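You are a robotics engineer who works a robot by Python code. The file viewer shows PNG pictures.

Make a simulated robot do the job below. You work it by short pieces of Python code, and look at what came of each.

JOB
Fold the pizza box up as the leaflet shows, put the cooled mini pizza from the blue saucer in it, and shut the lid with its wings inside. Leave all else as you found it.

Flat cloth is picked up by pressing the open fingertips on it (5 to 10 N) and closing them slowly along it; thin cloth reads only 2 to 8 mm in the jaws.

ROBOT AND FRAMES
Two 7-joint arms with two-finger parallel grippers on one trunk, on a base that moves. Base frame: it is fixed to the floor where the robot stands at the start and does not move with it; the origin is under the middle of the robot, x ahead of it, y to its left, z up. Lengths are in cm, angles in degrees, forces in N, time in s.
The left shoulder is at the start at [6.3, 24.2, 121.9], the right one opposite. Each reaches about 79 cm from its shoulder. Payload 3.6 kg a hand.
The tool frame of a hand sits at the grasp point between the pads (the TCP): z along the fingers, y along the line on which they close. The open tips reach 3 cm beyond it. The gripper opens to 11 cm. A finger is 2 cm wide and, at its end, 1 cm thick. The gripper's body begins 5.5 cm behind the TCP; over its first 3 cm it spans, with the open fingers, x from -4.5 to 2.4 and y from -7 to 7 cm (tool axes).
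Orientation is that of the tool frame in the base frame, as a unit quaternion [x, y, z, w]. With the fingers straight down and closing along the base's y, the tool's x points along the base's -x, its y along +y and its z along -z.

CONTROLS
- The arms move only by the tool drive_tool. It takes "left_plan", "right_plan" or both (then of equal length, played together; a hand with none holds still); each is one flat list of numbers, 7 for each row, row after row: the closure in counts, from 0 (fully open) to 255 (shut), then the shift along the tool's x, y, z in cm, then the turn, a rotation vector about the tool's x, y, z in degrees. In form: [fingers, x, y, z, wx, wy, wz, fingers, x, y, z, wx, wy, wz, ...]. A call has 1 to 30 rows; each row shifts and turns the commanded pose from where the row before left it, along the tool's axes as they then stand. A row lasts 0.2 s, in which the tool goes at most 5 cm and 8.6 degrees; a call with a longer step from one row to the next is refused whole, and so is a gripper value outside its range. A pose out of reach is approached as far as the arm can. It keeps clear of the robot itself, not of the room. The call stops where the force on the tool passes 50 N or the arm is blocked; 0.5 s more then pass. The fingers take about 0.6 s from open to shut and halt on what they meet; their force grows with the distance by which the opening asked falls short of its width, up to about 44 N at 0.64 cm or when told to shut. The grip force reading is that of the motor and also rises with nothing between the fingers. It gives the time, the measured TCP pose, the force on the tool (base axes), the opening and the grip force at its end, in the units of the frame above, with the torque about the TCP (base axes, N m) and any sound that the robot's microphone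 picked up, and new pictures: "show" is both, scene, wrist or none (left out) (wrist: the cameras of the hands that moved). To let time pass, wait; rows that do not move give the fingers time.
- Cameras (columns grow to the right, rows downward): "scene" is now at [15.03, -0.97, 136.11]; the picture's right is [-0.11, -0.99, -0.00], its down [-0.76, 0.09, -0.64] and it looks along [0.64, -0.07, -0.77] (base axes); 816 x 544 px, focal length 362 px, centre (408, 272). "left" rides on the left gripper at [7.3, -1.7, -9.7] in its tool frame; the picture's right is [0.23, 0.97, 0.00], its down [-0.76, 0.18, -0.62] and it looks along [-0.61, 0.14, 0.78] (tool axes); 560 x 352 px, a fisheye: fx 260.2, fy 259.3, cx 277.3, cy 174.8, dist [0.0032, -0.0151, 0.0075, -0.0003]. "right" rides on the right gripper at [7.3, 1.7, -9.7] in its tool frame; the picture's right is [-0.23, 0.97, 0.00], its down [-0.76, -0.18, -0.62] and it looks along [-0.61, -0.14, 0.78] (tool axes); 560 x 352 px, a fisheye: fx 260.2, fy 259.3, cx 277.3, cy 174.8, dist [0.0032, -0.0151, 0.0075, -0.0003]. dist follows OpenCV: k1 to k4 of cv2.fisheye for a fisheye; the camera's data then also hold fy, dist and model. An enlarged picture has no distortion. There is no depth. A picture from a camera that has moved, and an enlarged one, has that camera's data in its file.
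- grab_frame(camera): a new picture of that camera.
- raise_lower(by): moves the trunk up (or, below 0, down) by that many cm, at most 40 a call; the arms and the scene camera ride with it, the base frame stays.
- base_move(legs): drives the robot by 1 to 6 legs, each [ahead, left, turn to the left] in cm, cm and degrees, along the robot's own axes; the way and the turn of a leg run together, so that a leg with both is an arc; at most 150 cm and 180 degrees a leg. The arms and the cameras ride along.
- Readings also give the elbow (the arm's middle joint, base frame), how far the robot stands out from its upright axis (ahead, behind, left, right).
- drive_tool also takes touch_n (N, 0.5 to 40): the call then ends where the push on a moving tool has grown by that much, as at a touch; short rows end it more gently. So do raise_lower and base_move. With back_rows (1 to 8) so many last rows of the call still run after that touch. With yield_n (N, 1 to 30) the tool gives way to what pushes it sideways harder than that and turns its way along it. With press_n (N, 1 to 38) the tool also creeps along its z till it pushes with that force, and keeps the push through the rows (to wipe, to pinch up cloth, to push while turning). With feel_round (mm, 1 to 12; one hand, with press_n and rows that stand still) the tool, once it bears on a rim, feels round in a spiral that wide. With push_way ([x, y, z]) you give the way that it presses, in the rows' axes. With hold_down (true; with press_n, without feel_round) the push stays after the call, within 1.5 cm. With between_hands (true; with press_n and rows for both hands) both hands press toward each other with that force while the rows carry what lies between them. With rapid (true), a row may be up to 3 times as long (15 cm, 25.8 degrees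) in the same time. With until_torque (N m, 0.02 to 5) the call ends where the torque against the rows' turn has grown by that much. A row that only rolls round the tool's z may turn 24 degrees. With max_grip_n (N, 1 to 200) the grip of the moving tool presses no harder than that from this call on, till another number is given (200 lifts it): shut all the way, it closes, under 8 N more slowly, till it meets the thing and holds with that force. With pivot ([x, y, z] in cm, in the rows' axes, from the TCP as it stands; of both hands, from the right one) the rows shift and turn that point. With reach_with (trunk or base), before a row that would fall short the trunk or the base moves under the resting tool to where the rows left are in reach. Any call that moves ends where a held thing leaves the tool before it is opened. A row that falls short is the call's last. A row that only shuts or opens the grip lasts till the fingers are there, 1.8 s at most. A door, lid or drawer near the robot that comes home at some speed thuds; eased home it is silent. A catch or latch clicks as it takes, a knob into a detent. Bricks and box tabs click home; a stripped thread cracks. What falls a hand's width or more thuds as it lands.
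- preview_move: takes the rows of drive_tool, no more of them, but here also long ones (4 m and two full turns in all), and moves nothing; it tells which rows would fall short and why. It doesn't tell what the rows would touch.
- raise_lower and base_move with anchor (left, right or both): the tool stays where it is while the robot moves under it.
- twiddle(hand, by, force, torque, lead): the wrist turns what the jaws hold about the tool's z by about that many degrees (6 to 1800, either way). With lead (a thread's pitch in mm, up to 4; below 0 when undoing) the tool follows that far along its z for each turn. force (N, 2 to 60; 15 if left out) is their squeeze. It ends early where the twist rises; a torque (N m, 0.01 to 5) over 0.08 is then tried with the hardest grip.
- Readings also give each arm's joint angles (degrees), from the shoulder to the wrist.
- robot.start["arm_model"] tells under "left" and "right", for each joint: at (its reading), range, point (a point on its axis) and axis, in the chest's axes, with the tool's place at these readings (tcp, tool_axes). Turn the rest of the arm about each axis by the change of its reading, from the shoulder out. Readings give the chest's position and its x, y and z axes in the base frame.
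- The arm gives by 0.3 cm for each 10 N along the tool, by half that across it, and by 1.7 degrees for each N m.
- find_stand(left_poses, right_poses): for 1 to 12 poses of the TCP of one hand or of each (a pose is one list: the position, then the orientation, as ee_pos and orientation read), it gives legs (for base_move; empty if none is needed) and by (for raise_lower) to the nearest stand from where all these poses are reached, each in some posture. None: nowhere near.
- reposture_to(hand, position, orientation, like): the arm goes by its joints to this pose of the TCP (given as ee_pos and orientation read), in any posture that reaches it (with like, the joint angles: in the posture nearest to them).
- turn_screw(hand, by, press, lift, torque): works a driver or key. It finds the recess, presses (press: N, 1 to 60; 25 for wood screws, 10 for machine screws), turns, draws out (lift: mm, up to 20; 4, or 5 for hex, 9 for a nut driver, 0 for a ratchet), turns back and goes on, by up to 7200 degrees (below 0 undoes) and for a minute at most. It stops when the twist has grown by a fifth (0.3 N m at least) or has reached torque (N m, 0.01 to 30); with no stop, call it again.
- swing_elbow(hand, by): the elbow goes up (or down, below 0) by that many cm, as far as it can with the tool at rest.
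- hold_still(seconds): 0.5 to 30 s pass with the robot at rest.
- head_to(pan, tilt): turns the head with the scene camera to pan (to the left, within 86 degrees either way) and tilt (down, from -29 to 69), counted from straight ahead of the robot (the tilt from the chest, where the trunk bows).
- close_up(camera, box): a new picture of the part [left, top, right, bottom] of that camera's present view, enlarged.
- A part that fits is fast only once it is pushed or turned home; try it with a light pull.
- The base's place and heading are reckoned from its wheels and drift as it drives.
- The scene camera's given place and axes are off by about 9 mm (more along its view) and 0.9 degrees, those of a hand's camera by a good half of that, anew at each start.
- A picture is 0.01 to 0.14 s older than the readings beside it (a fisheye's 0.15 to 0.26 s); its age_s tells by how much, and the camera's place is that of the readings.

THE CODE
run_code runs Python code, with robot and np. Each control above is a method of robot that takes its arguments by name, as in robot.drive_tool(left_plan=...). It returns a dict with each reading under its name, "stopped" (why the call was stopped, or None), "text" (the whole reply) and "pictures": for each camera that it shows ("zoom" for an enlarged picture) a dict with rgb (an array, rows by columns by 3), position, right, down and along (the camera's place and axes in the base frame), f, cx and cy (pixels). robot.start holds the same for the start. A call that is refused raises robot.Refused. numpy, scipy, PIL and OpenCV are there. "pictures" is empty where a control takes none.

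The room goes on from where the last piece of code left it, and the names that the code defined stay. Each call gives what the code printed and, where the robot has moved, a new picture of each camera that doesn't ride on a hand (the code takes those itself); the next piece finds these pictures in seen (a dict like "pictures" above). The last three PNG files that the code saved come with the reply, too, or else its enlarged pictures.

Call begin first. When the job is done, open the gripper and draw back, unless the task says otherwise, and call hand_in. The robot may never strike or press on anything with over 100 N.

Request:
begin()

```text
The code runs in /workdir/runs/start0.
time_s: 0.0
left_ee_pos: [52.32, 22.54, 92.3]
left_orientation: [-0.001, 1.0, 0.0, -0.001]
left_wrist_force: [-0.8, 0.3, -0.5]
left_moment: [0.0, 0.03, -0.01]
left_width: 11.02
left_finger_force: 0.0
left_joint angles: [44.7, -19.1, 19.3, 88.0, 75.6, 163.7, 86.1]
left_elbow: [26.77, 14.97, 100.0]
right_ee_pos: [41.53, -53.4, 97.02]
right_orientation: [0.0, 1.0, 0.0, 0.0]
right_wrist_force: [-0.7, -0.4, -0.6]
right_moment: [-0.04, -0.01, 0.01]
right_width: 11.0
right_finger_force: 0.0
right_joint angles: [38.1, 77.6, -31.2, 91.0, -136.5, 110.8, 151.4]
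right_elbow: [12.48, -54.18, 116.16]
trunk travel left (down, up): [-33.4, 42.9]
robot x, y, heading: [-0.06, 0.24, -0.0]
stands out: [57.1, 27.2, 30.9, 61.3]
chest position: [4.33, -0.08, 122.08]
chest axes: [[0.9929, 0.0, -0.119], [0.0, 1.0, 0.0002], [0.119, -0.0002, 0.9929]]
head pan, tilt: [-6.4, 50.1]
at 0 s; pictures: scene
```

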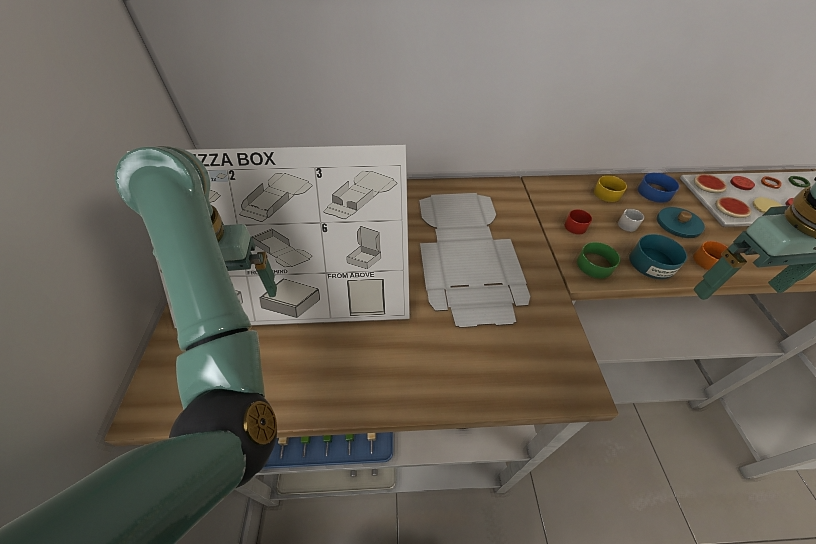

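```python
import numpy as np
from PIL import Image
print(robot.start.keys())
print(robot.start['arm_model'])
def save(p,name):
    Image.fromarray(p['rgb']).save(name)
r=robot.close_up(camera='scene',box=[170,135,420,330]); save(r['pictures']['zoom'],'a.png')
print(r['text'])
r=robot.close_up(camera='scene',box=[380,180,580,340]); save(r['pictures']['zoom'],'b.png')
r=robot.close_up(camera='scene',box=[550,150,816,310]); save(r['pictures']['zoom'],'c.png')
print({k:v for k,v in r['pictures']['zoom'].items() if k!='rgb'})
```

```text
dict_keys(['stopped', 'text', 'time_s', 'left_ee_pos', 'left_orientation', 'left_wrist_force', 'left_moment', 'left_width', 'left_finger_force', 'left_joint angles', 'left_elbow', 'right_ee_pos', 'right_orientation', 'right_wrist_force', 'right_moment', 'right_width', 'right_finger_force', 'right_joint angles', 'right_elbow', 'trunk travel left (down, up)', 'robot x, y, heading', 'stands out', 'chest position', 'chest axes', 'head pan, tilt', 'pictures', 'arm_model'])
{'left': {'at': [44.75, -19.06, 19.32, 88.01, 75.64, 163.65, 86.06], 'range': [[-66.0, 170.0], [-23.0, 147.0], [-147.0, 147.0], [2.0, 144.0], [-164.0, 164.0], [-164.0, 164.0], [-172.0, 172.0]], 'point': [[1.94, 17.39, 0.02], [1.94, 24.2, 0.02], [8.17, 21.14, -6.26], [24.88, 14.91, -19.2], [33.83, 16.71, -16.02], [48.89, 22.61, -4.97], [49.54, 22.61, -10.43]], 'axis': [[0.0, -1.0, 0.0002], [0.7099, 0.0001, 0.7043], [-0.6657, 0.3267, 0.6709], [0.0178, -0.8918, 0.452], [-0.7687, -0.3013, -0.5642], [-0.917, -0.0591, 0.3945], [-0.1183, 0.0002, 0.993]], 'slides': [False, False, False, False, False, False, False], 'tcp': [51.14, 22.6, -23.83], 'tool_axes': [[-0.993, 0.0003, -0.1183], [0.0004, 1.0, -0.0001], [0.1183, -0.0002, -0.993]]}, 'right': {'at': [38.12, 77.65, -31.15, 91.03, -136.47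, 110.81, 151.44], 'range': [[-66.0, 170.0], [-23.0, 147.0], [-147.0, 147.0], [2.0, 144.0], [-164.0, 164.0], [-164.0, 164.0], [-172.0, 172.0]], 'point': [[1.94, -17.34, 0.02], [1.94, -24.15, 0.03], [3.18, -33.29, -1.55], [8.93, -54.3, -4.83], [18.43, -55.96, -4.08], [37.67, -53.45, -1.45], [38.32, -53.45, -6.91]], 'axis': [[0.0, -1.0, 0.0002], [-0.7865, -0.0001, -0.6176], [0.1321, -0.9769, -0.168], [-0.1095, -0.1829, 0.977], [0.9826, 0.1283, 0.1342], [0.4708, 0.7603, -0.4475], [0.119, -0.0002, -0.9929]], 'slides': [False, False, False, False, False, False, False], 'tcp': [39.93, -53.45, -20.32], 'tool_axes': [[-0.9929, 0.0003, -0.119], [0.0003, 1.0, -0.0002], [0.119, -0.0002, -0.9929]]}}
2.79 times; it has an f, cx and cy of its own
{'position': array([ 15.03,  -0.97, 136.11]), 'right': array([-1.112e-01, -9.938e-01, -2.000e-04]), 'down': array([-0.7625,  0.0854, -0.6413]), 'along': array([ 0.6374, -0.0712, -0.7673]), 'f': 1111.2, 'cx': -435.6, 'cy': 400.8, 'age_s': 0.051}
at 0 s; pictures: a.png, b.png, c.png
```

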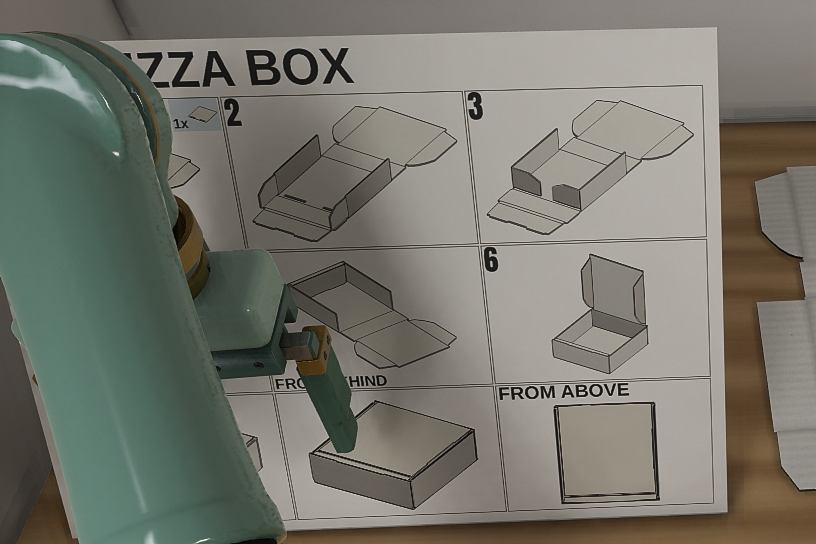

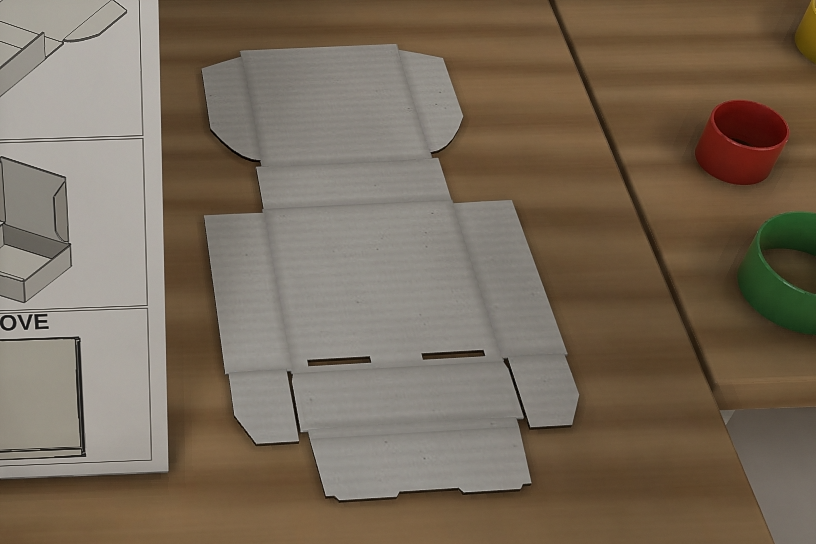

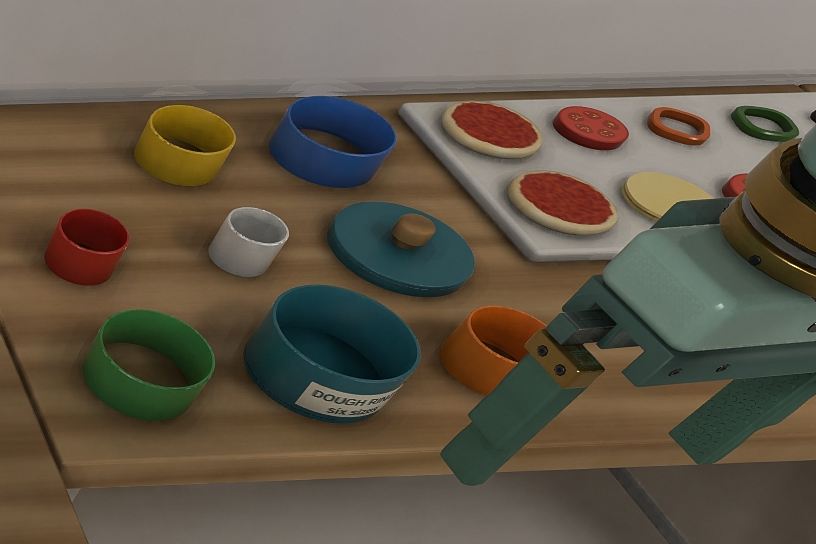

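```python
r=robot.head_to(pan=-50,tilt=40); save(r['pictures']['scene'],'a.png')
r=robot.head_to(pan=-86,tilt=35); save(r['pictures']['scene'],'b.png')
r=robot.head_to(pan=50,tilt=45); save(r['pictures']['scene'],'c.png')
print(r['text'])
r=robot.head_to(pan=0,tilt=55)
```

```text
time_s: 5.5
left_ee_pos: [52.32, 22.54, 92.3]
left_orientation: [-0.001, 1.0, 0.0, -0.001]
left_wrist_force: [-0.7, -0.7, -0.7]
left_moment: [0.02, 0.0, -0.02]
left_width: 11.02
left_finger_force: 0.1
left_joint angles: [44.7, -19.1, 19.3, 88.0, 75.6, 163.7, 86.1]
left_elbow: [26.77, 14.97, 100.0]
right_ee_pos: [41.53, -53.4, 97.03]
right_orientation: [0.0, 1.0, 0.0, 0.0]
right_wrist_force: [-0.1, 0.3, 0.1]
right_moment: [0.01, -0.01, 0.01]
right_width: 11.0
right_finger_force: 0.1
right_joint angles: [38.1, 77.6, -31.2, 91.0, -136.5, 110.8, 151.4]
right_elbow: [12.48, -54.18, 116.16]
trunk travel left (down, up): [-33.4, 42.9]
robot x, y, heading: [-0.06, 0.24, -0.0]
stands out: [57.1, 27.2, 30.9, 61.3]
chest position: [4.33, -0.08, 122.08]
chest axes: [[0.9929, 0.0, -0.1189], [0.0, 1.0, 0.0002], [0.1189, -0.0002, 0.9929]]
head pan, tilt: [49.9, 45.1]
at 7 s; pictures: scene, a.png, b.png, c.png
```

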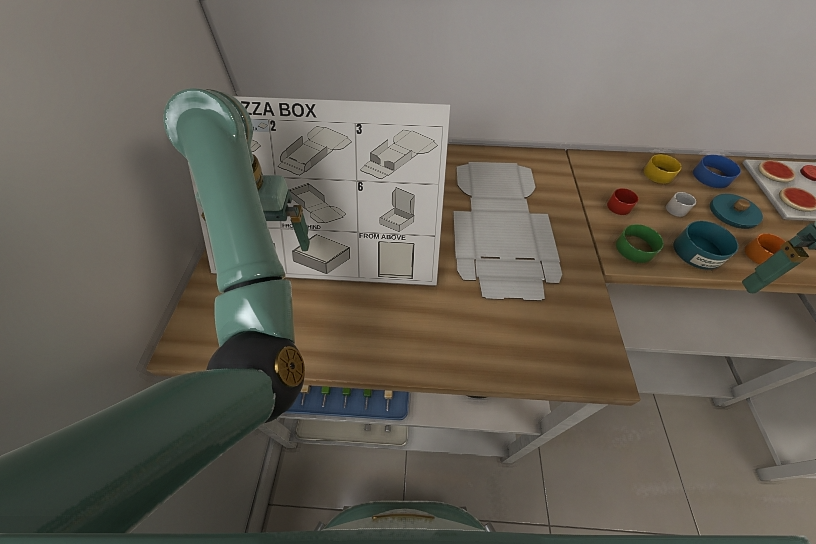

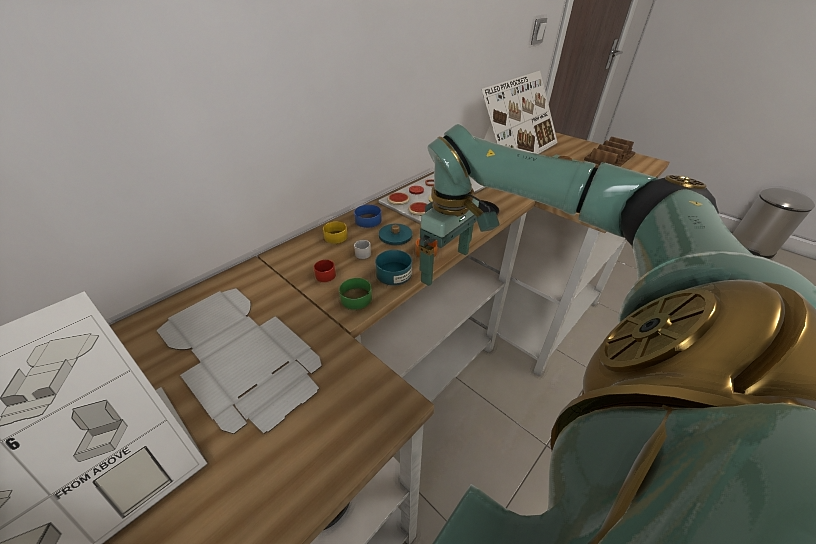

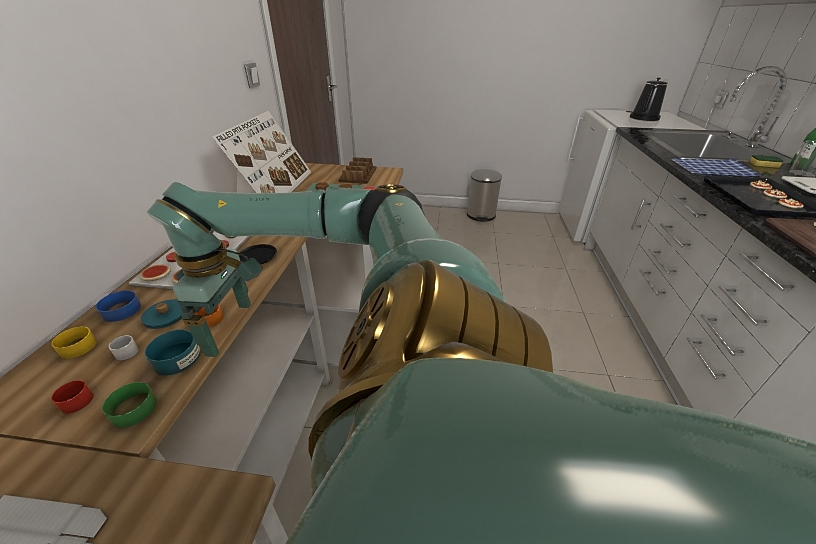

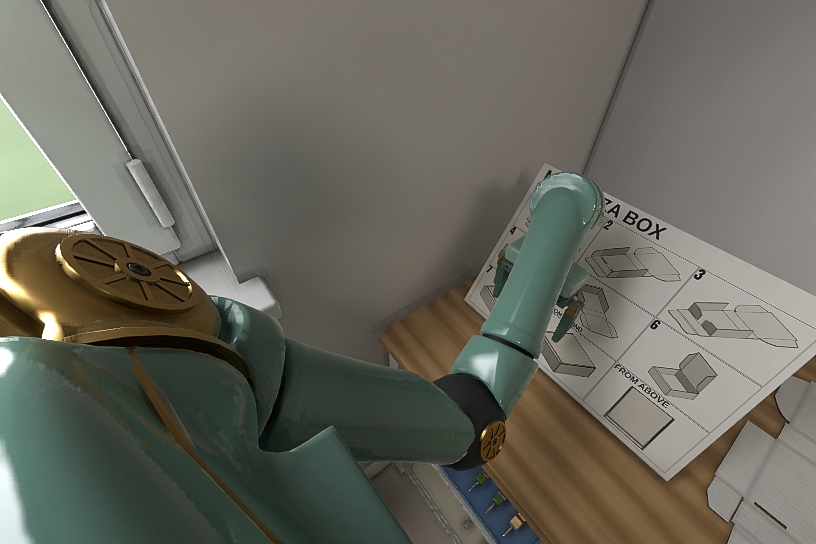

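```python
from scipy.spatial.transform import Rotation as Rot, Slerp
import cv2, json
S={}
def upd(r):
    for k,v in r.items():
        if k not in('pictures','text'): S[k]=v
    return r
upd(robot.start); upd(r)
G={'left':0,'right':0}
def pos(h): return np.array(S[h+'_ee_pos'],float)
def ori(h): return Rot.from_quat(S[h+'_orientation'])
def frame(z,y):
    z=np.array(z,float);z/=np.linalg.norm(z);y=np.array(y,float);y=y-z*(y@z);y/=np.linalg.norm(y)
    return Rot.from_matrix(np.c_[np.cross(y,z),y,z])
DOWN=frame([0,0,-1],[0,1,0])
def rz(a): return Rot.from_euler('z',a,degrees=True)
def ry(a): return Rot.from_euler('y',a,degrees=True)
def rx(a): return Rot.from_euler('x',a,degrees=True)
def interp(p0,R0,p1,R1,step=4.0,ang=8.0,n=None):
    d=np.linalg.norm(p1-p0);rv=(R0.inv()*R1).as_rotvec()
    if n is None: n=max(1,int(np.ceil(max(d/step,np.degrees(np.linalg.norm(rv))/ang)-1e-6)))
    return [(p0+(p1-p0)*i/n,R0*Rot.from_rotvec(rv*i/n)) for i in range(1,n+1)]
def rows_from(p,R,poses,g):
    rows=[]
    for i,(q,Q) in enumerate(poses):
        gi=g[i] if hasattr(g,'__len__') else g
        rows.append([float(gi)]+list(R.inv().apply(q-p))+list(np.degrees((R.inv()*Q).as_rotvec())))
        p,R=q,Q
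    return rows
def flat(rows): return [float(round(x,4)) for r in rows for x in r]
def st(h=None):
    for hh in ([h] if h else ['left','right']):
        M=ori(hh).as_matrix()
        print(hh,'p',np.round(pos(hh),2),'z',np.round(M[:,2],2),'y',np.round(M[:,1],2),'F',S[hh+'_wrist_force'],'w',S[hh+'_width'],'gf',S[hh+'_finger_force'],'J',S[hh+'_joint angles'],'el',S[hh+'_elbow'])
def extra(r):
    ls=[l for l in r['text'].split('\n') if not any(l.startswith(k) for k in ['left_','right_','time_s','trunk travel','robot x','stands out','chest ','head pan'])]
    if ls: print('  >>',' | '.join(ls))
def path(h,wps,g=None,step=4.0,ang=8.0,hold=0,quiet=False,**kw):
    """wps: list of (p,R) absolute"""
    if g is None: g=G[h]
    G[h]=g
    p,R=pos(h),ori(h);poses=[];pp,RR=p,R
    for q,Q in wps:
        q=pp if q is None else np.array(q,float); Q=RR if Q is None else Q
        poses+=interp(pp,RR,q,Q,step,ang);pp,RR=q,Q
    poses+=[(pp,RR)]*hold
    rows=rows_from(p,R,poses,g)
    for i in range(0,len(rows),30):
        r=upd(robot.drive_tool(**{h+'_plan':flat(rows[i:i+30])},**kw)); extra(r)
        if r['stopped']: break
    if not quiet: st(h)
    return r
def go(h,p=None,R=None,**kw): return path(h,[(p,R)],**kw)
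def preview(h,wps,step=4.0,ang=8.0):
    p,R=pos(h),ori(h)
    poses=[(np.array(q,float),Q) for q,Q in wps]
    r=robot.preview_move(**{h+'_plan':flat(rows_from(p,R,poses,G[h]))}); print(r['text']); return r
def snap(cam,name=None):
    p=robot.grab_frame(camera=cam)['pictures'][cam]
    if name: save(p,name)
    return p
def zoom(cam,box,name=None):
    p=robot.close_up(camera=cam,box=[int(b) for b in box])['pictures']['zoom']
    if name: save(p,name)
    return p
FD=np.array([0.0032,-0.0151,0.0075,-0.0003])
def ray(p,u,v):
    if 'dist' in p and p.get('dist') is not None:
        K=np.array([[p['f'],0,p['cx']],[0,p.get('fy',p['f']),p['cy']],[0,0,1]],float)
        x,y=cv2.fisheye.undistortPoints(np.array([[[u,v]]],float),K,np.array(p['dist'],float))[0,0]
    else: x,y=(u-p['cx'])/p['f'],(v-p['cy'])/p['f']
    d=np.array(p['along'])+x*np.array(p['right'])+y*np.array(p['down'])
    return np.array(p['position'],float),d/np.linalg.norm(d)
def onz(p,u,v,z):
    o,d=ray(p,u,v); return o+d*(z-o[2])/d[2]
def proj(p,P):
    d=np.array(P,float)-p['position'];c=np.array([d@p['right'],d@p['down'],d@p['along']])
    if 'dist' in p and p.get('dist') is not None:
        r=np.hypot(c[0],c[1]);th=np.arctan2(r,c[2]);k=p['dist'];td=th*(1+k[0]*th**2+k[1]*th**4+k[2]*th**6+k[3]*th**8)
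        return np.array([p['cx']+p['f']*td*c[0]/r,p['cy']+p.get('fy',p['f'])*td*c[1]/r])
    return np.array([p['cx']+p['f']*c[0]/c[2],p['cy']+p['f']*c[1]/c[2]])
def tri(obs):
    A=np.zeros((3,3));b=np.zeros(3);rs=[]
    for p,u,v in obs:
        o,d=ray(p,u,v);M=np.eye(3)-np.outer(d,d);A+=M;b+=M@o;rs.append((o,M))
    X=np.linalg.solve(A,b)
    return X,[float(np.linalg.norm(M@(X-o))) for o,M in rs]
pl=snap('left','a.png'); pr=snap('right','b.png')
print({k:v for k,v in pl.items() if k!='rgb'})
preview('left',[([35,32,95],DOWN)])
```

```text
{'position': array([ 45.02,  20.9 , 101.96]), 'right': array([-2.282e-01,  9.736e-01, -5.000e-04]), 'down': array([0.7621, 0.179 , 0.6222]), 'along': array([ 0.6059,  0.1416, -0.7828]), 'f': 260.2, 'cx': 277.3, 'cy': 174.8, 'fy': 259.3, 'dist': array([ 0.0032, -0.0151,  0.0075, -0.0003]), 'model': 'fisheye', 'age_s': 0.236}
left hand would fall short: row 1 (row 1: the arm would meet the robot's body; short by 19.1 cm and 0.0 degrees; another posture of the arm reaches the last pose; with reach_with the robot looks for a place from which the rows are in reach)
at 7 s; pictures: scene, a.png, b.png
```

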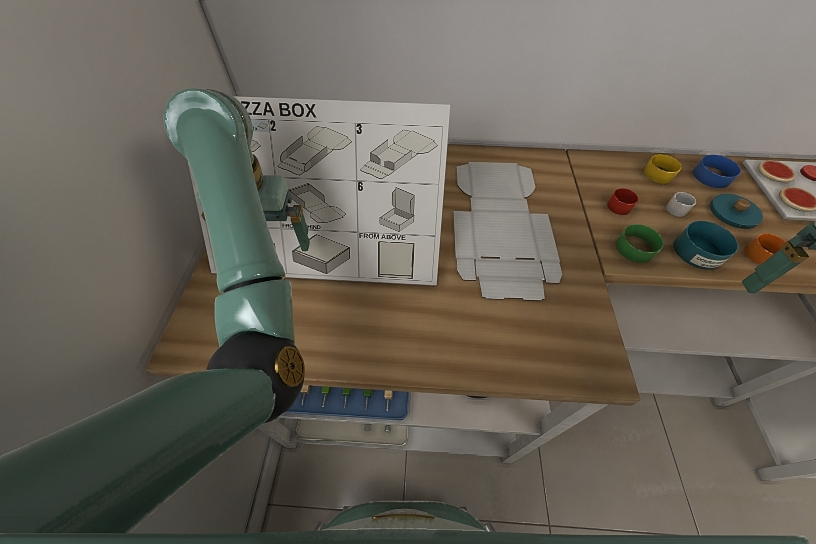

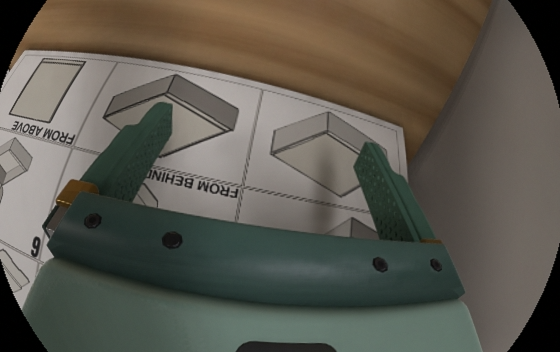

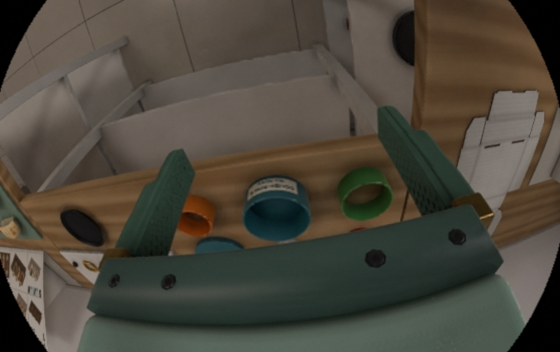

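```python
ps=snap('scene'); 
zs=zoom('scene',[440,150,590,310],'a.png')
zr=zoom('right',[430,70,560,230],'b.png')
print({k:v for k,v in zr.items() if k!='rgb'}, zr['rgb'].shape, zs['rgb'].shape)
print({k:v for k,v in ps.items() if k!='rgb'})
print(tri([(ps,543,299),(pr,493,94)]))
print(tri([(ps,482,297),(pr,536,92)]))
```

```text
{'position': array([ 34.39, -51.71, 106.83]), 'right': array([ 2.285e-01,  9.736e-01, -5.000e-04]), 'down': array([ 0.7619, -0.1785,  0.6227]), 'along': array([ 0.6062, -0.1426, -0.7825]), 'f': 220.9, 'cx': 86.2, 'cy': 473.5, 'age_s': 0.217} (560, 560, 3) (544, 816, 3)
{'position': array([ 1.4520e+01, -2.0000e-02,  1.3541e+02]), 'right': array([ 4.e-04, -1.e+00, -2.e-04]), 'down': array([-8.187e-01, -2.000e-04, -5.743e-01]), 'along': array([ 5.743e-01,  4.000e-04, -8.187e-01]), 'f': 362.2, 'cx': 408.0, 'cy': 272.0, 'age_s': 0.042}
(array([ 48.19539945, -24.27895413,  79.36562708]), [0.2395952378483719, 0.23959523784835354])
(array([ 48.45352188, -13.32624046,  79.44606337]), [0.1454522873605733, 0.14545228736057447])
at 7 s; pictures: a.png, b.png
```

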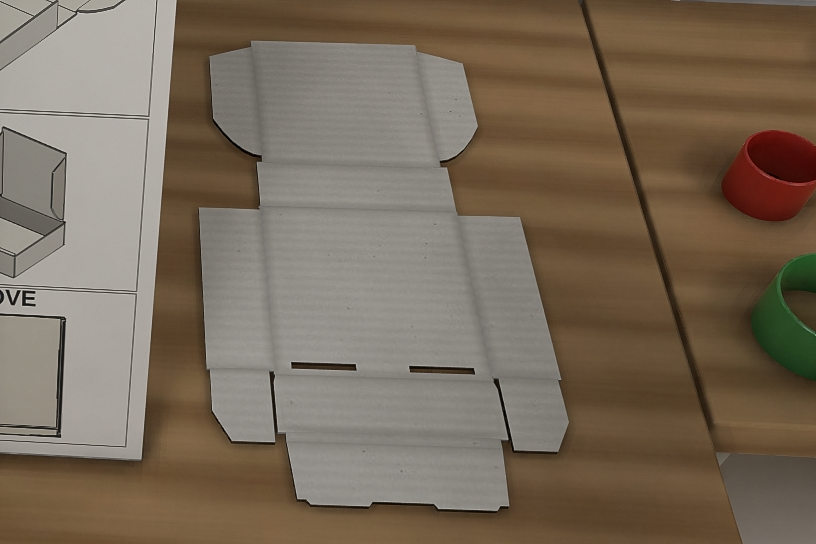

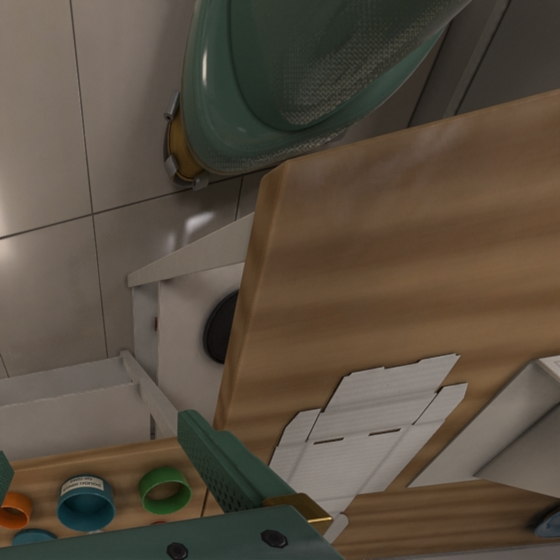

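```python
Z=79.2
for n,(u,v) in dict(tFL=(146,372),tFR=(638,401),tBR=(568,150),leafBR=(436,285),leafBL=(211,272),side=(606,281)).items(): print(n,onz(ps,u,v,Z).round(1))
pts=dict(lidFL=(251,41),lidFR=(415,45),wL1=(210,56),wL2=(213,119),wR1=(462,63),wR2=(478,126),backL=(257,162),backR=(446,167),baseBL=(260,208),baseBR=(457,216),sideBL=(199,208),sideBR=(520,217),sideFL=(207,368),sideFR=(560,379),baseFL=(272,371),baseFR=(496,378),earL=(232,441),earL2=(274,442),earR=(514,451),earR2=(559,452),frontL=(278,432),frontR=(507,439),innerL=(297,499),innerR=(509,506),s1=(291,365),s2=(356,367),s3=(410,369),s4=(474,371))
for n,(u,v) in pts.items(): print(n,onz(zs,u,v,Z+.3).round(1))
z=zoom('right',[490,170,560,260],'a.png')
```

```text
tFL [34.5 41.6 79.2]
tFR [ 30.1 -34.9  79.2]
tBR [ 90.9 -39.7  79.2]
leafBR [51.  -5.2 79.2]
leafBL [53.9 37.4 79.2]
side [ 51.9 -36.9  79.2]
lidFL [ 85.9 -14.5  79.5]
lidFR [ 85.5 -26.   79.5]
wL1 [ 84.3 -11.5  79.5]
wL2 [ 77.8 -11.2  79.5]
wR1 [ 83.5 -29.   79.5]
wR2 [ 77.2 -28.8  79.5]
backL [ 73.7 -13.8  79.5]
backR [ 73.3 -25.9  79.5]
baseBL [ 69.6 -13.6  79.5]
baseBR [ 68.9 -25.8  79.5]
sideBL [69.6 -9.7 79.5]
sideBR [ 68.8 -29.7  79.5]
sideFL [57.  -9.3 79.5]
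sideFR [ 56.2 -29.2  79.5]
baseFL [ 56.8 -12.9  79.5]
baseFR [ 56.3 -25.6  79.5]
earL [ 52.  -10.3  79.5]
earL2 [ 51.9 -12.5  79.5]
earR [ 51.3 -25.5  79.5]
earR2 [ 51.3 -27.9  79.5]
frontL [ 52.6 -12.8  79.5]
frontR [ 52.1 -25.3  79.5]
innerL [ 48.3 -13.4  79.5]
innerR [ 47.9 -24.5  79.5]
s1 [ 57.2 -14.1  79.5]
s2 [ 57.1 -17.8  79.5]
s3 [ 56.9 -20.8  79.5]
s4 [ 56.8 -24.4  79.5]
at 7 s; pictures: a.png
```

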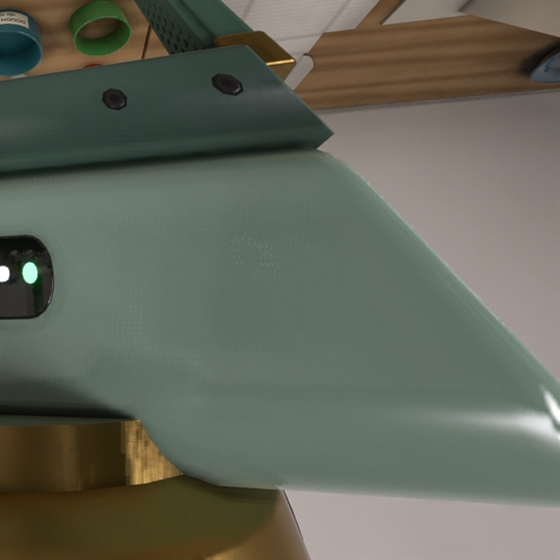

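```python
r=go('left',pos('left')+[0,0,4])
r=upd(robot.base_move(legs=[[0,-19,0]])); print(r['text'])
r=upd(robot.head_to(pan=25,tilt=45))
```

```text
>> left hand out of reach, approached as far as the arm can: row 1 (row 1: the arm would meet the robot's body; short by 2.6 cm and 0.0 degrees) | left joints allow a turn about the tool's z of: [0.0, -90.0]
left p [52.21 22.56 93.77] z [-0. -0. -1.] y [-0.  1.  0.] F [0.1, -0.1, 0.4] w 11.02 gf 0.1 J [47.5, -22.6, 23.6, 89.0, 69.2, 163.7, 81.7] el [27.42, 13.3, 101.44]
time_s: 9.6
left_ee_pos: [52.42, 3.51, 93.82]
left_orientation: [0.0, 1.0, 0.0, -0.001]
left_wrist_force: [0.5, -0.6, 1.1]
left_moment: [0.01, -0.02, -0.01]
left_width: 11.02
left_finger_force: 0.0
left_joint angles: [47.5, -22.6, 23.6, 89.0, 69.2, 163.7, 81.7]
left_elbow: [27.21, -5.71, 101.41]
right_ee_pos: [41.59, -72.39, 97.2]
right_orientation: [0.0, 1.0, 0.0, 0.0]
right_wrist_force: [-0.1, 0.5, -0.8]
right_moment: [-0.05, -0.02, -0.01]
right_width: 11.0
right_finger_force: 0.0
right_joint angles: [38.2, 77.6, -31.2, 90.9, -136.5, 110.9, 151.3]
right_elbow: [12.57, -73.11, 116.11]
trunk travel left (down, up): [-33.4, 42.9]
robot x, y, heading: [0.33, -18.52, -0.1]
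stands out: [57.3, 27.2, 31.2, 61.2]
chest position: [4.41, -18.77, 122.07]
chest axes: [[0.9929, -0.0023, -0.1189], [0.0023, 1.0, -0.0006], [0.1189, 0.0003, 0.9929]]
head pan, tilt: [0.0, 54.9]
at 11 s; pictures: scene
```

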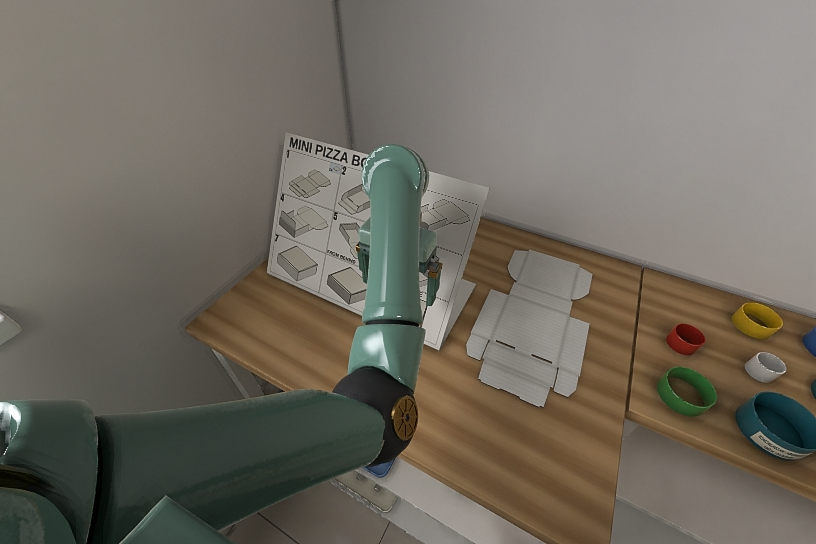

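```python
z=zoom('scene',[262,130,382,290],'a.png')
z=zoom('scene',[268,185,358,245],'b.png')
AM=robot.start['arm_model']
def chest():
    return np.array(S['chest position'],float),np.array(S['chest axes'],float).T
def fk_local(h,q):
    m=AM[h];R=np.eye(3);t=np.zeros(3);pts=[];axs=[]
    for i in range(7):
        a=np.array(m['axis'][i],float);a/=np.linalg.norm(a);p=np.array(m['point'][i],float)
        pts.append(R@p+t);axs.append(R@a)
        Ri=Rot.from_rotvec(a*np.radians(q[i]-m['at'][i])).as_matrix()
        t=R@(p-Ri@p)+t;R=R@Ri
    return R@np.array(m['tcp'])+t,R@np.array(m['tool_axes']).T,np.array(pts),np.array(axs)
def fk(h,q):
    c,C=chest();p,R,pts,axs=fk_local(h,q)
    return c+C@p,C@R,c+pts@C.T,axs@C.T
for h in('left','right'):
    p,R,pts,_=fk(h,S[h+'_joint angles']);print(p.round(1),pos(h),R.round(2).tolist(),pts.round(1).tolist())
from scipy.optimize import least_squares
def ik(h,p,R,q0,w=0.002):
    lo,hi=np.array(AM[h]['range']).T;p=np.array(p,float);Rm=R.as_matrix();q0=np.clip(q0,lo+1,hi-1)
    def f(q):
        pp,RR,_,_=fk(h,q)
        return np.r_[pp-p,Rot.from_matrix(RR@Rm.T).as_rotvec()*30,w*(q-q0)]
    s=least_squares(f,q0,bounds=(lo,hi),max_nfev=60)
    return s.x,np.linalg.norm(s.fun[:6])
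def iks(h,p,R,n=20,seed=0,pr=True):
    rng=np.random.default_rng(seed);lo,hi=np.array(AM[h]['range']).T;out=[]
    for i in range(n):
        q,e=ik(h,p,R,lo+(hi-lo)*(0.1+0.8*rng.random(7)))
        if e<0.2: out.append((min((q-lo).min(),(hi-q).min()),q,fk(h,q)[2][3]))
    out.sort(key=lambda x:-x[0])
    if pr:
        for m,q,el in out[:8]: print(round(m),q.round(0),'elbow',el.round(0))
    return out
import time;t=time.time()
o=iks('left',[42,10,97],DOWN);print(time.time()-t)
```

```text
[52.2  3.5 93.8] [52.43  3.47 93.84] [[-1.0, 0.0, -0.0], [0.0, 1.0, 0.0], [0.0, 0.0, -1.0]] [[6.2, -1.6, 121.8], [6.2, 5.3, 121.8], [11.9, 1.6, 115.2], [27.3, -5.7, 101.3], [36.5, -3.5, 103.6], [52.3, 3.5, 112.7], [52.2, 3.5, 107.2]]
[ 41.4 -72.5  97. ] [ 41.59 -72.42  97.15] [[-1.0, 0.0, -0.0], [0.0, 1.0, 0.0], [0.0, 0.0, -1.0]] [[6.1, -36.3, 121.8], [6.1, -43.1, 121.8], [7.2, -52.2, 120.0], [12.4, -73.3, 116.1], [22.0, -74.9, 115.7], [41.4, -72.5, 116.0], [41.4, -72.5, 110.5]]
27 [  67.   60.  -64.  117.  116. -117.   92.] elbow [ 22.  31. 114.]
27 [  61.   59.  -57.  117.  117. -123.   94.] elbow [ 22.  31. 112.]
15 [  87.   63.  -89.  117. -129.  102. -157.] elbow [ 23.  32. 119.]
14 [  43.   48.  -33.  117.  126. -150.  108.] elbow [ 21.  27. 106.]
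9 [ -44.  138.   25.  117.  -90.   55. -143.] elbow [ 26.  25. 135.]
1 [-40. 146.  16. 117. 125. -45.  59.] elbow [ 27.  22. 138.]
0 [ 132.   49. -147.  117.  117.  -64.   71.] elbow [ 26.  28. 132.]
0 [ 132.   49. -147.  117.  117.  -64.   71.] elbow [ 26.  28. 132.]
1.637507438659668
at 11 s; pictures: a.png, b.png
```

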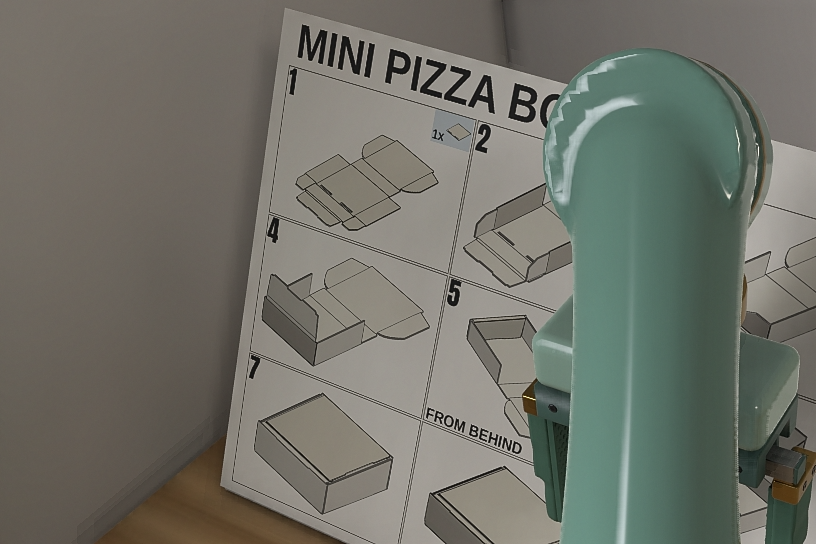

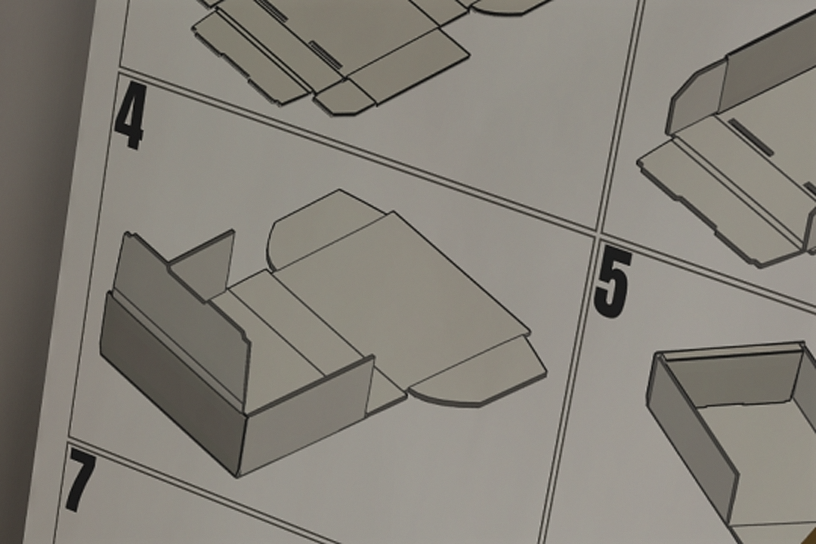

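```python
for P,R in [([48,-12,92],DOWN),([55,-10,85],rx(-35)*DOWN),([50,-15,85],ry(-35)*DOWN)]:
    print('left',P); iks('left',P,R,n=14)
for P,R in [([48,-26,92],DOWN),([55,-28,85],rx(35)*DOWN),([50,-22,85],ry(-35)*DOWN)]:
    print('right',P); iks('right',P,R,n=14)
```

```text
left [48, -12, 92]
44 [  82.   21.  -89.   90.  108. -103.  102.] elbow [ 35.  14. 114.]
44 [  78.   21.  -83.   90.  107. -109.  103.] elbow [ 35.  14. 112.]
39 [  96.   19. -108.   90. -116.   85. -133.] elbow [ 37.  13. 120.]
23 [ 107.   14. -124.   90.  -98.   69. -129.] elbow [ 37.  10. 125.]
15 [ 112.   10. -132.   90.  125.  -61.   85.] elbow [ 37.   9. 128.]
left [55, -10, 85]
39 [ 49.  16. -39.  67.  96. -94.  53.] elbow [ 28.  12. 101.]
14 [  41.   -9.    5.   67.   68. -124.   48.] elbow [26.  1. 98.]
1 [  76.   27.  -95.   67.  -83.   58. -171.] elbow [ 33.  17. 111.]
1 [  68.   27.  -80.   67.  -99.   66. -171.] elbow [ 32.  17. 108.]
0 [  46.   13.  -32.   67. -149.  100.  172.] elbow [ 28.  11. 100.]
0 [ 100.   14. -147.   67.   -9.   39.  159.] elbow [ 37.  11. 121.]
0 [  64.   26.  -72.   67. -107.   72. -172.] elbow [ 31.  16. 107.]
left [50, -15, 85]
42 [ 60.  19. -85.  97.  49. -97. 111.] elbow [ 31.  13. 104.]
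27 [  28.    4.  -44.   97.   25. -103.   77.] elbow [20.  5. 93.]
22 [  92.   10. -125.   97.   60.  -75.  134.] elbow [ 37.   8. 117.]
4 [  95.    8. -129.   97. -160.   72.  -84.] elbow [ 37.   8. 119.]
0 [  90.   12. -122.   97. -164.   77.  -91.] elbow [ 37.   9. 116.]
0 [ 13. -23. -16.  97.  -3. -89.  39.] elbow [12. -8. 94.]
right [48, -26, 92]
44 [  82.   21.  -89.   90.  108. -103.  102.] elbow [ 35. -52. 114.]
44 [  78.   21.  -83.   90.  107. -109.  103.] elbow [ 35. -52. 112.]
39 [  96.   19. -108.   90. -116.   85. -133.] elbow [ 36. -51. 120.]
23 [ 107.   14. -124.   90.  -98.   69. -129.] elbow [ 37. -48. 125.]
5 [ 117.    4. -142.   90.  134.  -51.   77.] elbow [ 36. -44. 131.]
right [55, -28, 85]
39 [ 49.  16. -39.  66.  96. -95.  53.] elbow [ 28. -50. 101.]
14 [  42.   -9.    5.   66.   68. -124.   48.] elbow [ 26. -39.  98.]
1 [  76.   27.  -95.   66.  -83.   58. -171.] elbow [ 33. -55. 111.]
1 [  68.   27.  -80.   66.  -98.   67. -171.] elbow [ 32. -55. 108.]
0 [  65.   26.  -75.   66. -104.   70. -172.] elbow [ 31. -54. 107.]
0 [ 100.   13. -147.   66.   -9.   39.  159.] elbow [ 37. -49. 121.]
0 [  47.   13.  -32.   66. -149.   99.  172.] elbow [ 28. -49. 100.]
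right [50, -22, 85]
40 [ 60.  17. -85.  96.  49. -97. 111.] elbow [ 31. -50. 104.]
25 [  28.    2.  -44.   96.   24. -103.   76.] elbow [ 20. -42.  93.]
20 [  93.    8. -127.   96.   61.  -73.  135.] elbow [ 37. -45. 118.]
6 [  95.    6. -129.   96. -158.   71.  -83.] elbow [ 37. -44. 119.]
0 [ 13. -23. -18.  96.  -3. -89.  40.] elbow [ 12. -30.  94.]
0 [  89.   11. -121.   96. -164.   78.  -92.] elbow [ 37. -46. 116.]
at 11 s; pictures: none, as the robot has not moved
```

```python
r=upd(robot.raise_lower(by=28)); extra(r); st(); print(S['chest position'],S['chest axes'])
q,e=ik('left',[45,-2,125],DOWN,np.array([70,35,-70,100,110,-112,95.])); print(q.round(),e,fk('left',q)[2].round())
q2,e=ik('right',[45,-45,125],DOWN,np.array([70,35,-70,100,110,-112,95.])); print(q2.round(),e,fk('right',q2)[2].round())
for h,qq in(('left',q),('right',q2)):
    q0=np.array(S[h+'_joint angles'])
    for t in np.linspace(0,1,7): 
        p,R,pts,_=fk(h,q0+(qq-q0)*t); print(h,p.round(),pts[3].round())
r=upd(robot.head_to(pan=15,tilt=50))
```

```text
left p [ 52.4    3.54 121.9 ] z [ 0.  0. -1.] y [0. 1. 0.] F [0.7, 0.7, -0.2] w 11.02 gf 0.0 J [47.5, -19.2, 24.8, 75.8, 84.5, 149.8, 99.0] el [26.03, -4.1, 131.66]
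right p [ 41.64 -72.57 125.04] z [ 0.  0. -1.] y [0. 1. 0.] F [-0.2, 0.2, 0.2] w 11.0 gf 0.1 J [46.6, 70.2, -42.2, 80.9, -142.2, 114.5, 146.5] el [12.58, -71.73, 143.14]
[0.37, -18.93, 150.08] [[1.0, -0.0023, -0.0062], [0.0023, 1.0, 0.0004], [0.0062, -0.0004, 1.0]]
[  71.   36.  -75.   98.  115. -117.   99.] 0.0001493035994114445 [[  2.  -2. 150.]
 [  2.   5. 150.]
 [ 10.  11. 148.]
 [ 28.  21. 142.]
 [ 35.  15. 142.]
 [ 45.  -2. 144.]
 [ 45.  -2. 138.]]
[  68.   48.  -70.  100.  115. -117.   87.] 0.00014936408949048441 [[  2. -36. 150.]
 [  2. -43. 150.]
 [  8. -50. 148.]
 [ 24. -65. 142.]
 [ 32. -60. 142.]
 [ 45. -45. 144.]
 [ 45. -45. 139.]]
left [ 52.   4. 122.] [ 26.  -4. 132.]
left [ 60.  16. 139.] [ 28.   0. 133.]
left [ 64.  12. 161.] [ 30.   4. 135.]
left [ 61.  -6. 170.] [ 30.   9. 136.]
left [ 55. -22. 159.] [ 30.  13. 138.]
left [ 49. -19. 138.] [ 30.  17. 140.]
left [ 45.  -2. 125.] [ 28.  21. 142.]
right [ 42. -72. 125.] [ 13. -72. 143.]
right [ 51. -59. 129.] [ 14. -71. 142.]
right [ 57. -50. 139.] [ 16. -70. 142.]
right [ 63. -51. 144.] [ 18. -69. 142.]
right [ 64. -53. 138.] [ 20. -67. 142.]
right [ 57. -49. 129.] [ 22. -66. 142.]
right [ 45. -45. 125.] [ 24. -65. 142.]
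at 16 s; pictures: scene
```

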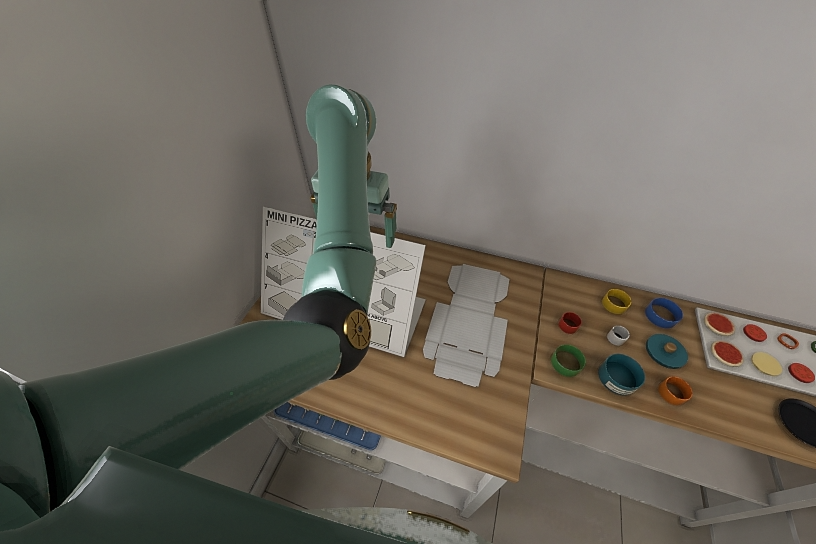

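```python
def repo(h,p,R,like):
    try:
        r=upd(robot.reposture_to(hand=h,position=[float(x) for x in p],orientation=[float(x) for x in R.as_quat()],like=[float(x) for x in like])); extra(r); st(h); return r
    except robot.Refused as e: print('refused',e)
repo('left',[45,-2,125],DOWN,q)
repo('right',[45,-45,125],DOWN,q2)
```

```text
left p [ 45.01  -1.96 124.95] z [ 0. -0. -1.] y [ 0.  1. -0.] F [0.1, -0.8, -0.2] w 11.02 gf 0.0 J [72.7, 36.7, -77.5, 98.5, 114.1, -114.6, 97.9] el [28.25, 21.59, 142.66]
right p [ 45.03 -44.98 124.99] z [-0.  0. -1.] y [-0.  1.  0.] F [-0.3, -0.1, 0.3] w 11.0 gf 0.0 J [70.5, 48.6, -73.7, 99.5, 115.1, -114.1, 86.1] el [23.86, -64.38, 143.02]
at 27 s; pictures: scene
```

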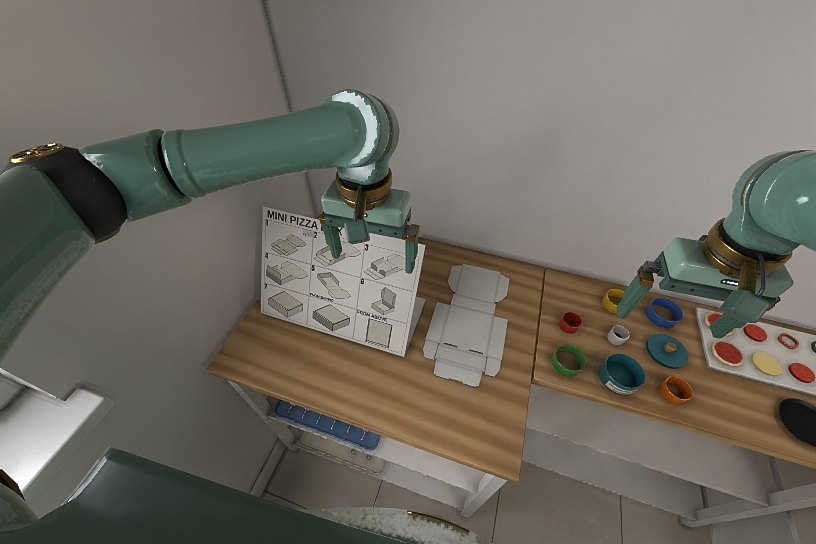

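```python
z=zoom('scene',[300,235,420,345],'a.png')
Rl=frame([0.25,0.75,-0.6],[-1,0,0])
print(Rl.as_matrix().round(2))
q,e=ik('right',[68,-22,118],Rl,np.array(S['right_joint angles'])); print(q.round(),e)
Rl2=rx(40)*DOWN
q,e=ik('right',[68,-22,118],Rl2,np.array(S['right_joint angles'])); print(q.round(),e)
Rl3=rx(35)*ry(-15)*DOWN
q,e=ik('right',[68,-22,118],Rl3,np.array(S['right_joint angles'])); print(q.round(),e)
preview('right',[([68,-25,118],Rl3)])
```

```text
[[ 0.   -0.97  0.25]
 [-0.62  0.2   0.76]
 [-0.78 -0.16 -0.6 ]]
[ 68.  -2. -52.  11. 120. -63. -78.] 3.832702646167289
[ 73.  -3. -62.  11. 121. -77.  24.] 7.109996744686125
[ 72.  -5. -60.  11. 106. -63.  23.] 3.2841270989141726
right hand would fall short: row 1 (row 1: the arm is stretched; short by 4.8 cm and 5.0 degrees; the last pose is in reach with the trunk moved by -15.0 cm; with reach_with the robot looks for a place from which the rows are in reach)
at 27 s; pictures: scene, a.png
```

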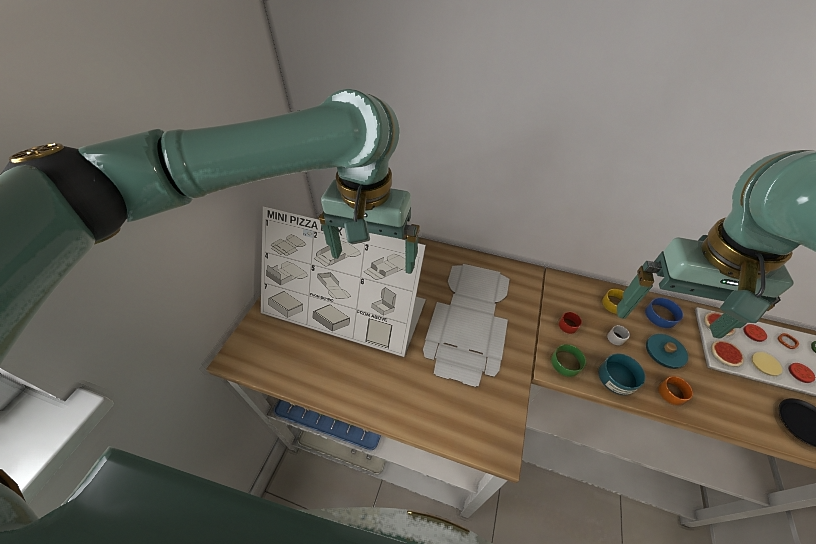

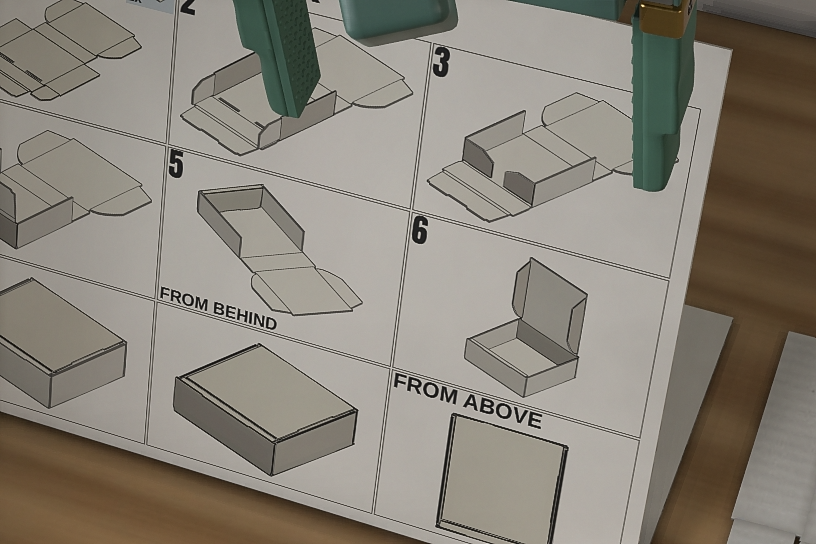

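```python
r=upd(robot.raise_lower(by=-24)); extra(r); st(); print(S['chest position'],S['chest axes'])
Rl3=rx(45)*ry(-15)*DOWN
preview('right',[([66,-25,103],Rl3)])
```

```text
left p [ 45.    -1.86 101.06] z [ 0. -0. -1.] y [-0.  1. -0.] F [-0.1, -0.5, -0.6] w 11.02 gf 0.0 J [88.8, 40.3, -93.0, 106.1, 114.9, -101.8, 98.1] el [30.84, 23.48, 123.09]
right p [ 44.97 -44.98 100.97] z [-0.  0. -1.] y [-0.  1.  0.] F [-0.2, 0.3, 0.4] w 11.0 gf 0.0 J [81.4, 53.3, -83.4, 107.3, 114.9, -106.9, 87.5] el [25.61, -66.3, 121.33]
[3.17, -18.85, 126.25] [[0.9961, -0.0024, -0.0885], [0.0024, 1.0, 0.0], [0.0885, -0.0002, 0.9961]]
every row is in reach
at 30 s; pictures: scene
```

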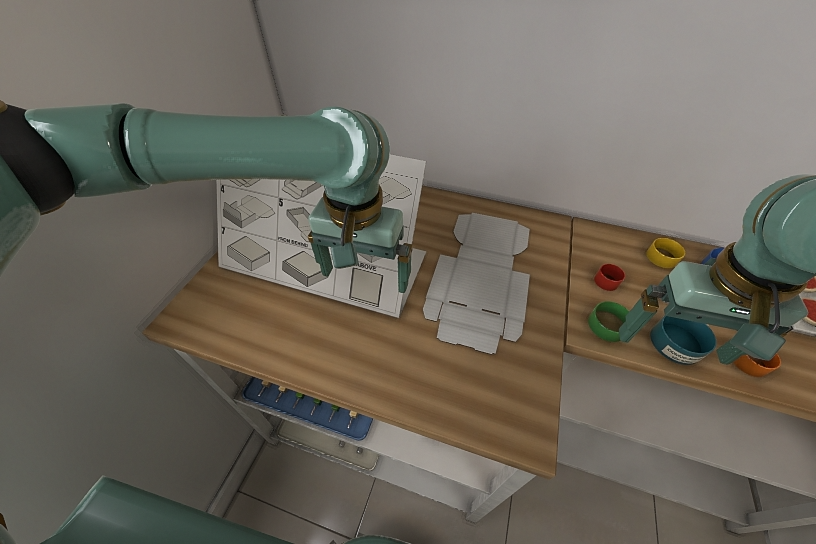

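```python
go('right',[66,-25,103],Rl3)
p1=snap('right','a.png')
```

```text
>> right joints allow a turn about the tool's z of: [150.0, -210.0]
right p [ 66.1  -24.93 102.8 ] z [ 0.26  0.68 -0.69] y [0.   0.71 0.7 ] F [0.6, 0.4, -0.2] w 11.0 gf 0.1 J [73.0, 14.6, -59.0, 48.2, 111.6, -70.6, 43.8] el [34.21, -48.67, 116.03]
at 33 s; pictures: scene, a.png
```

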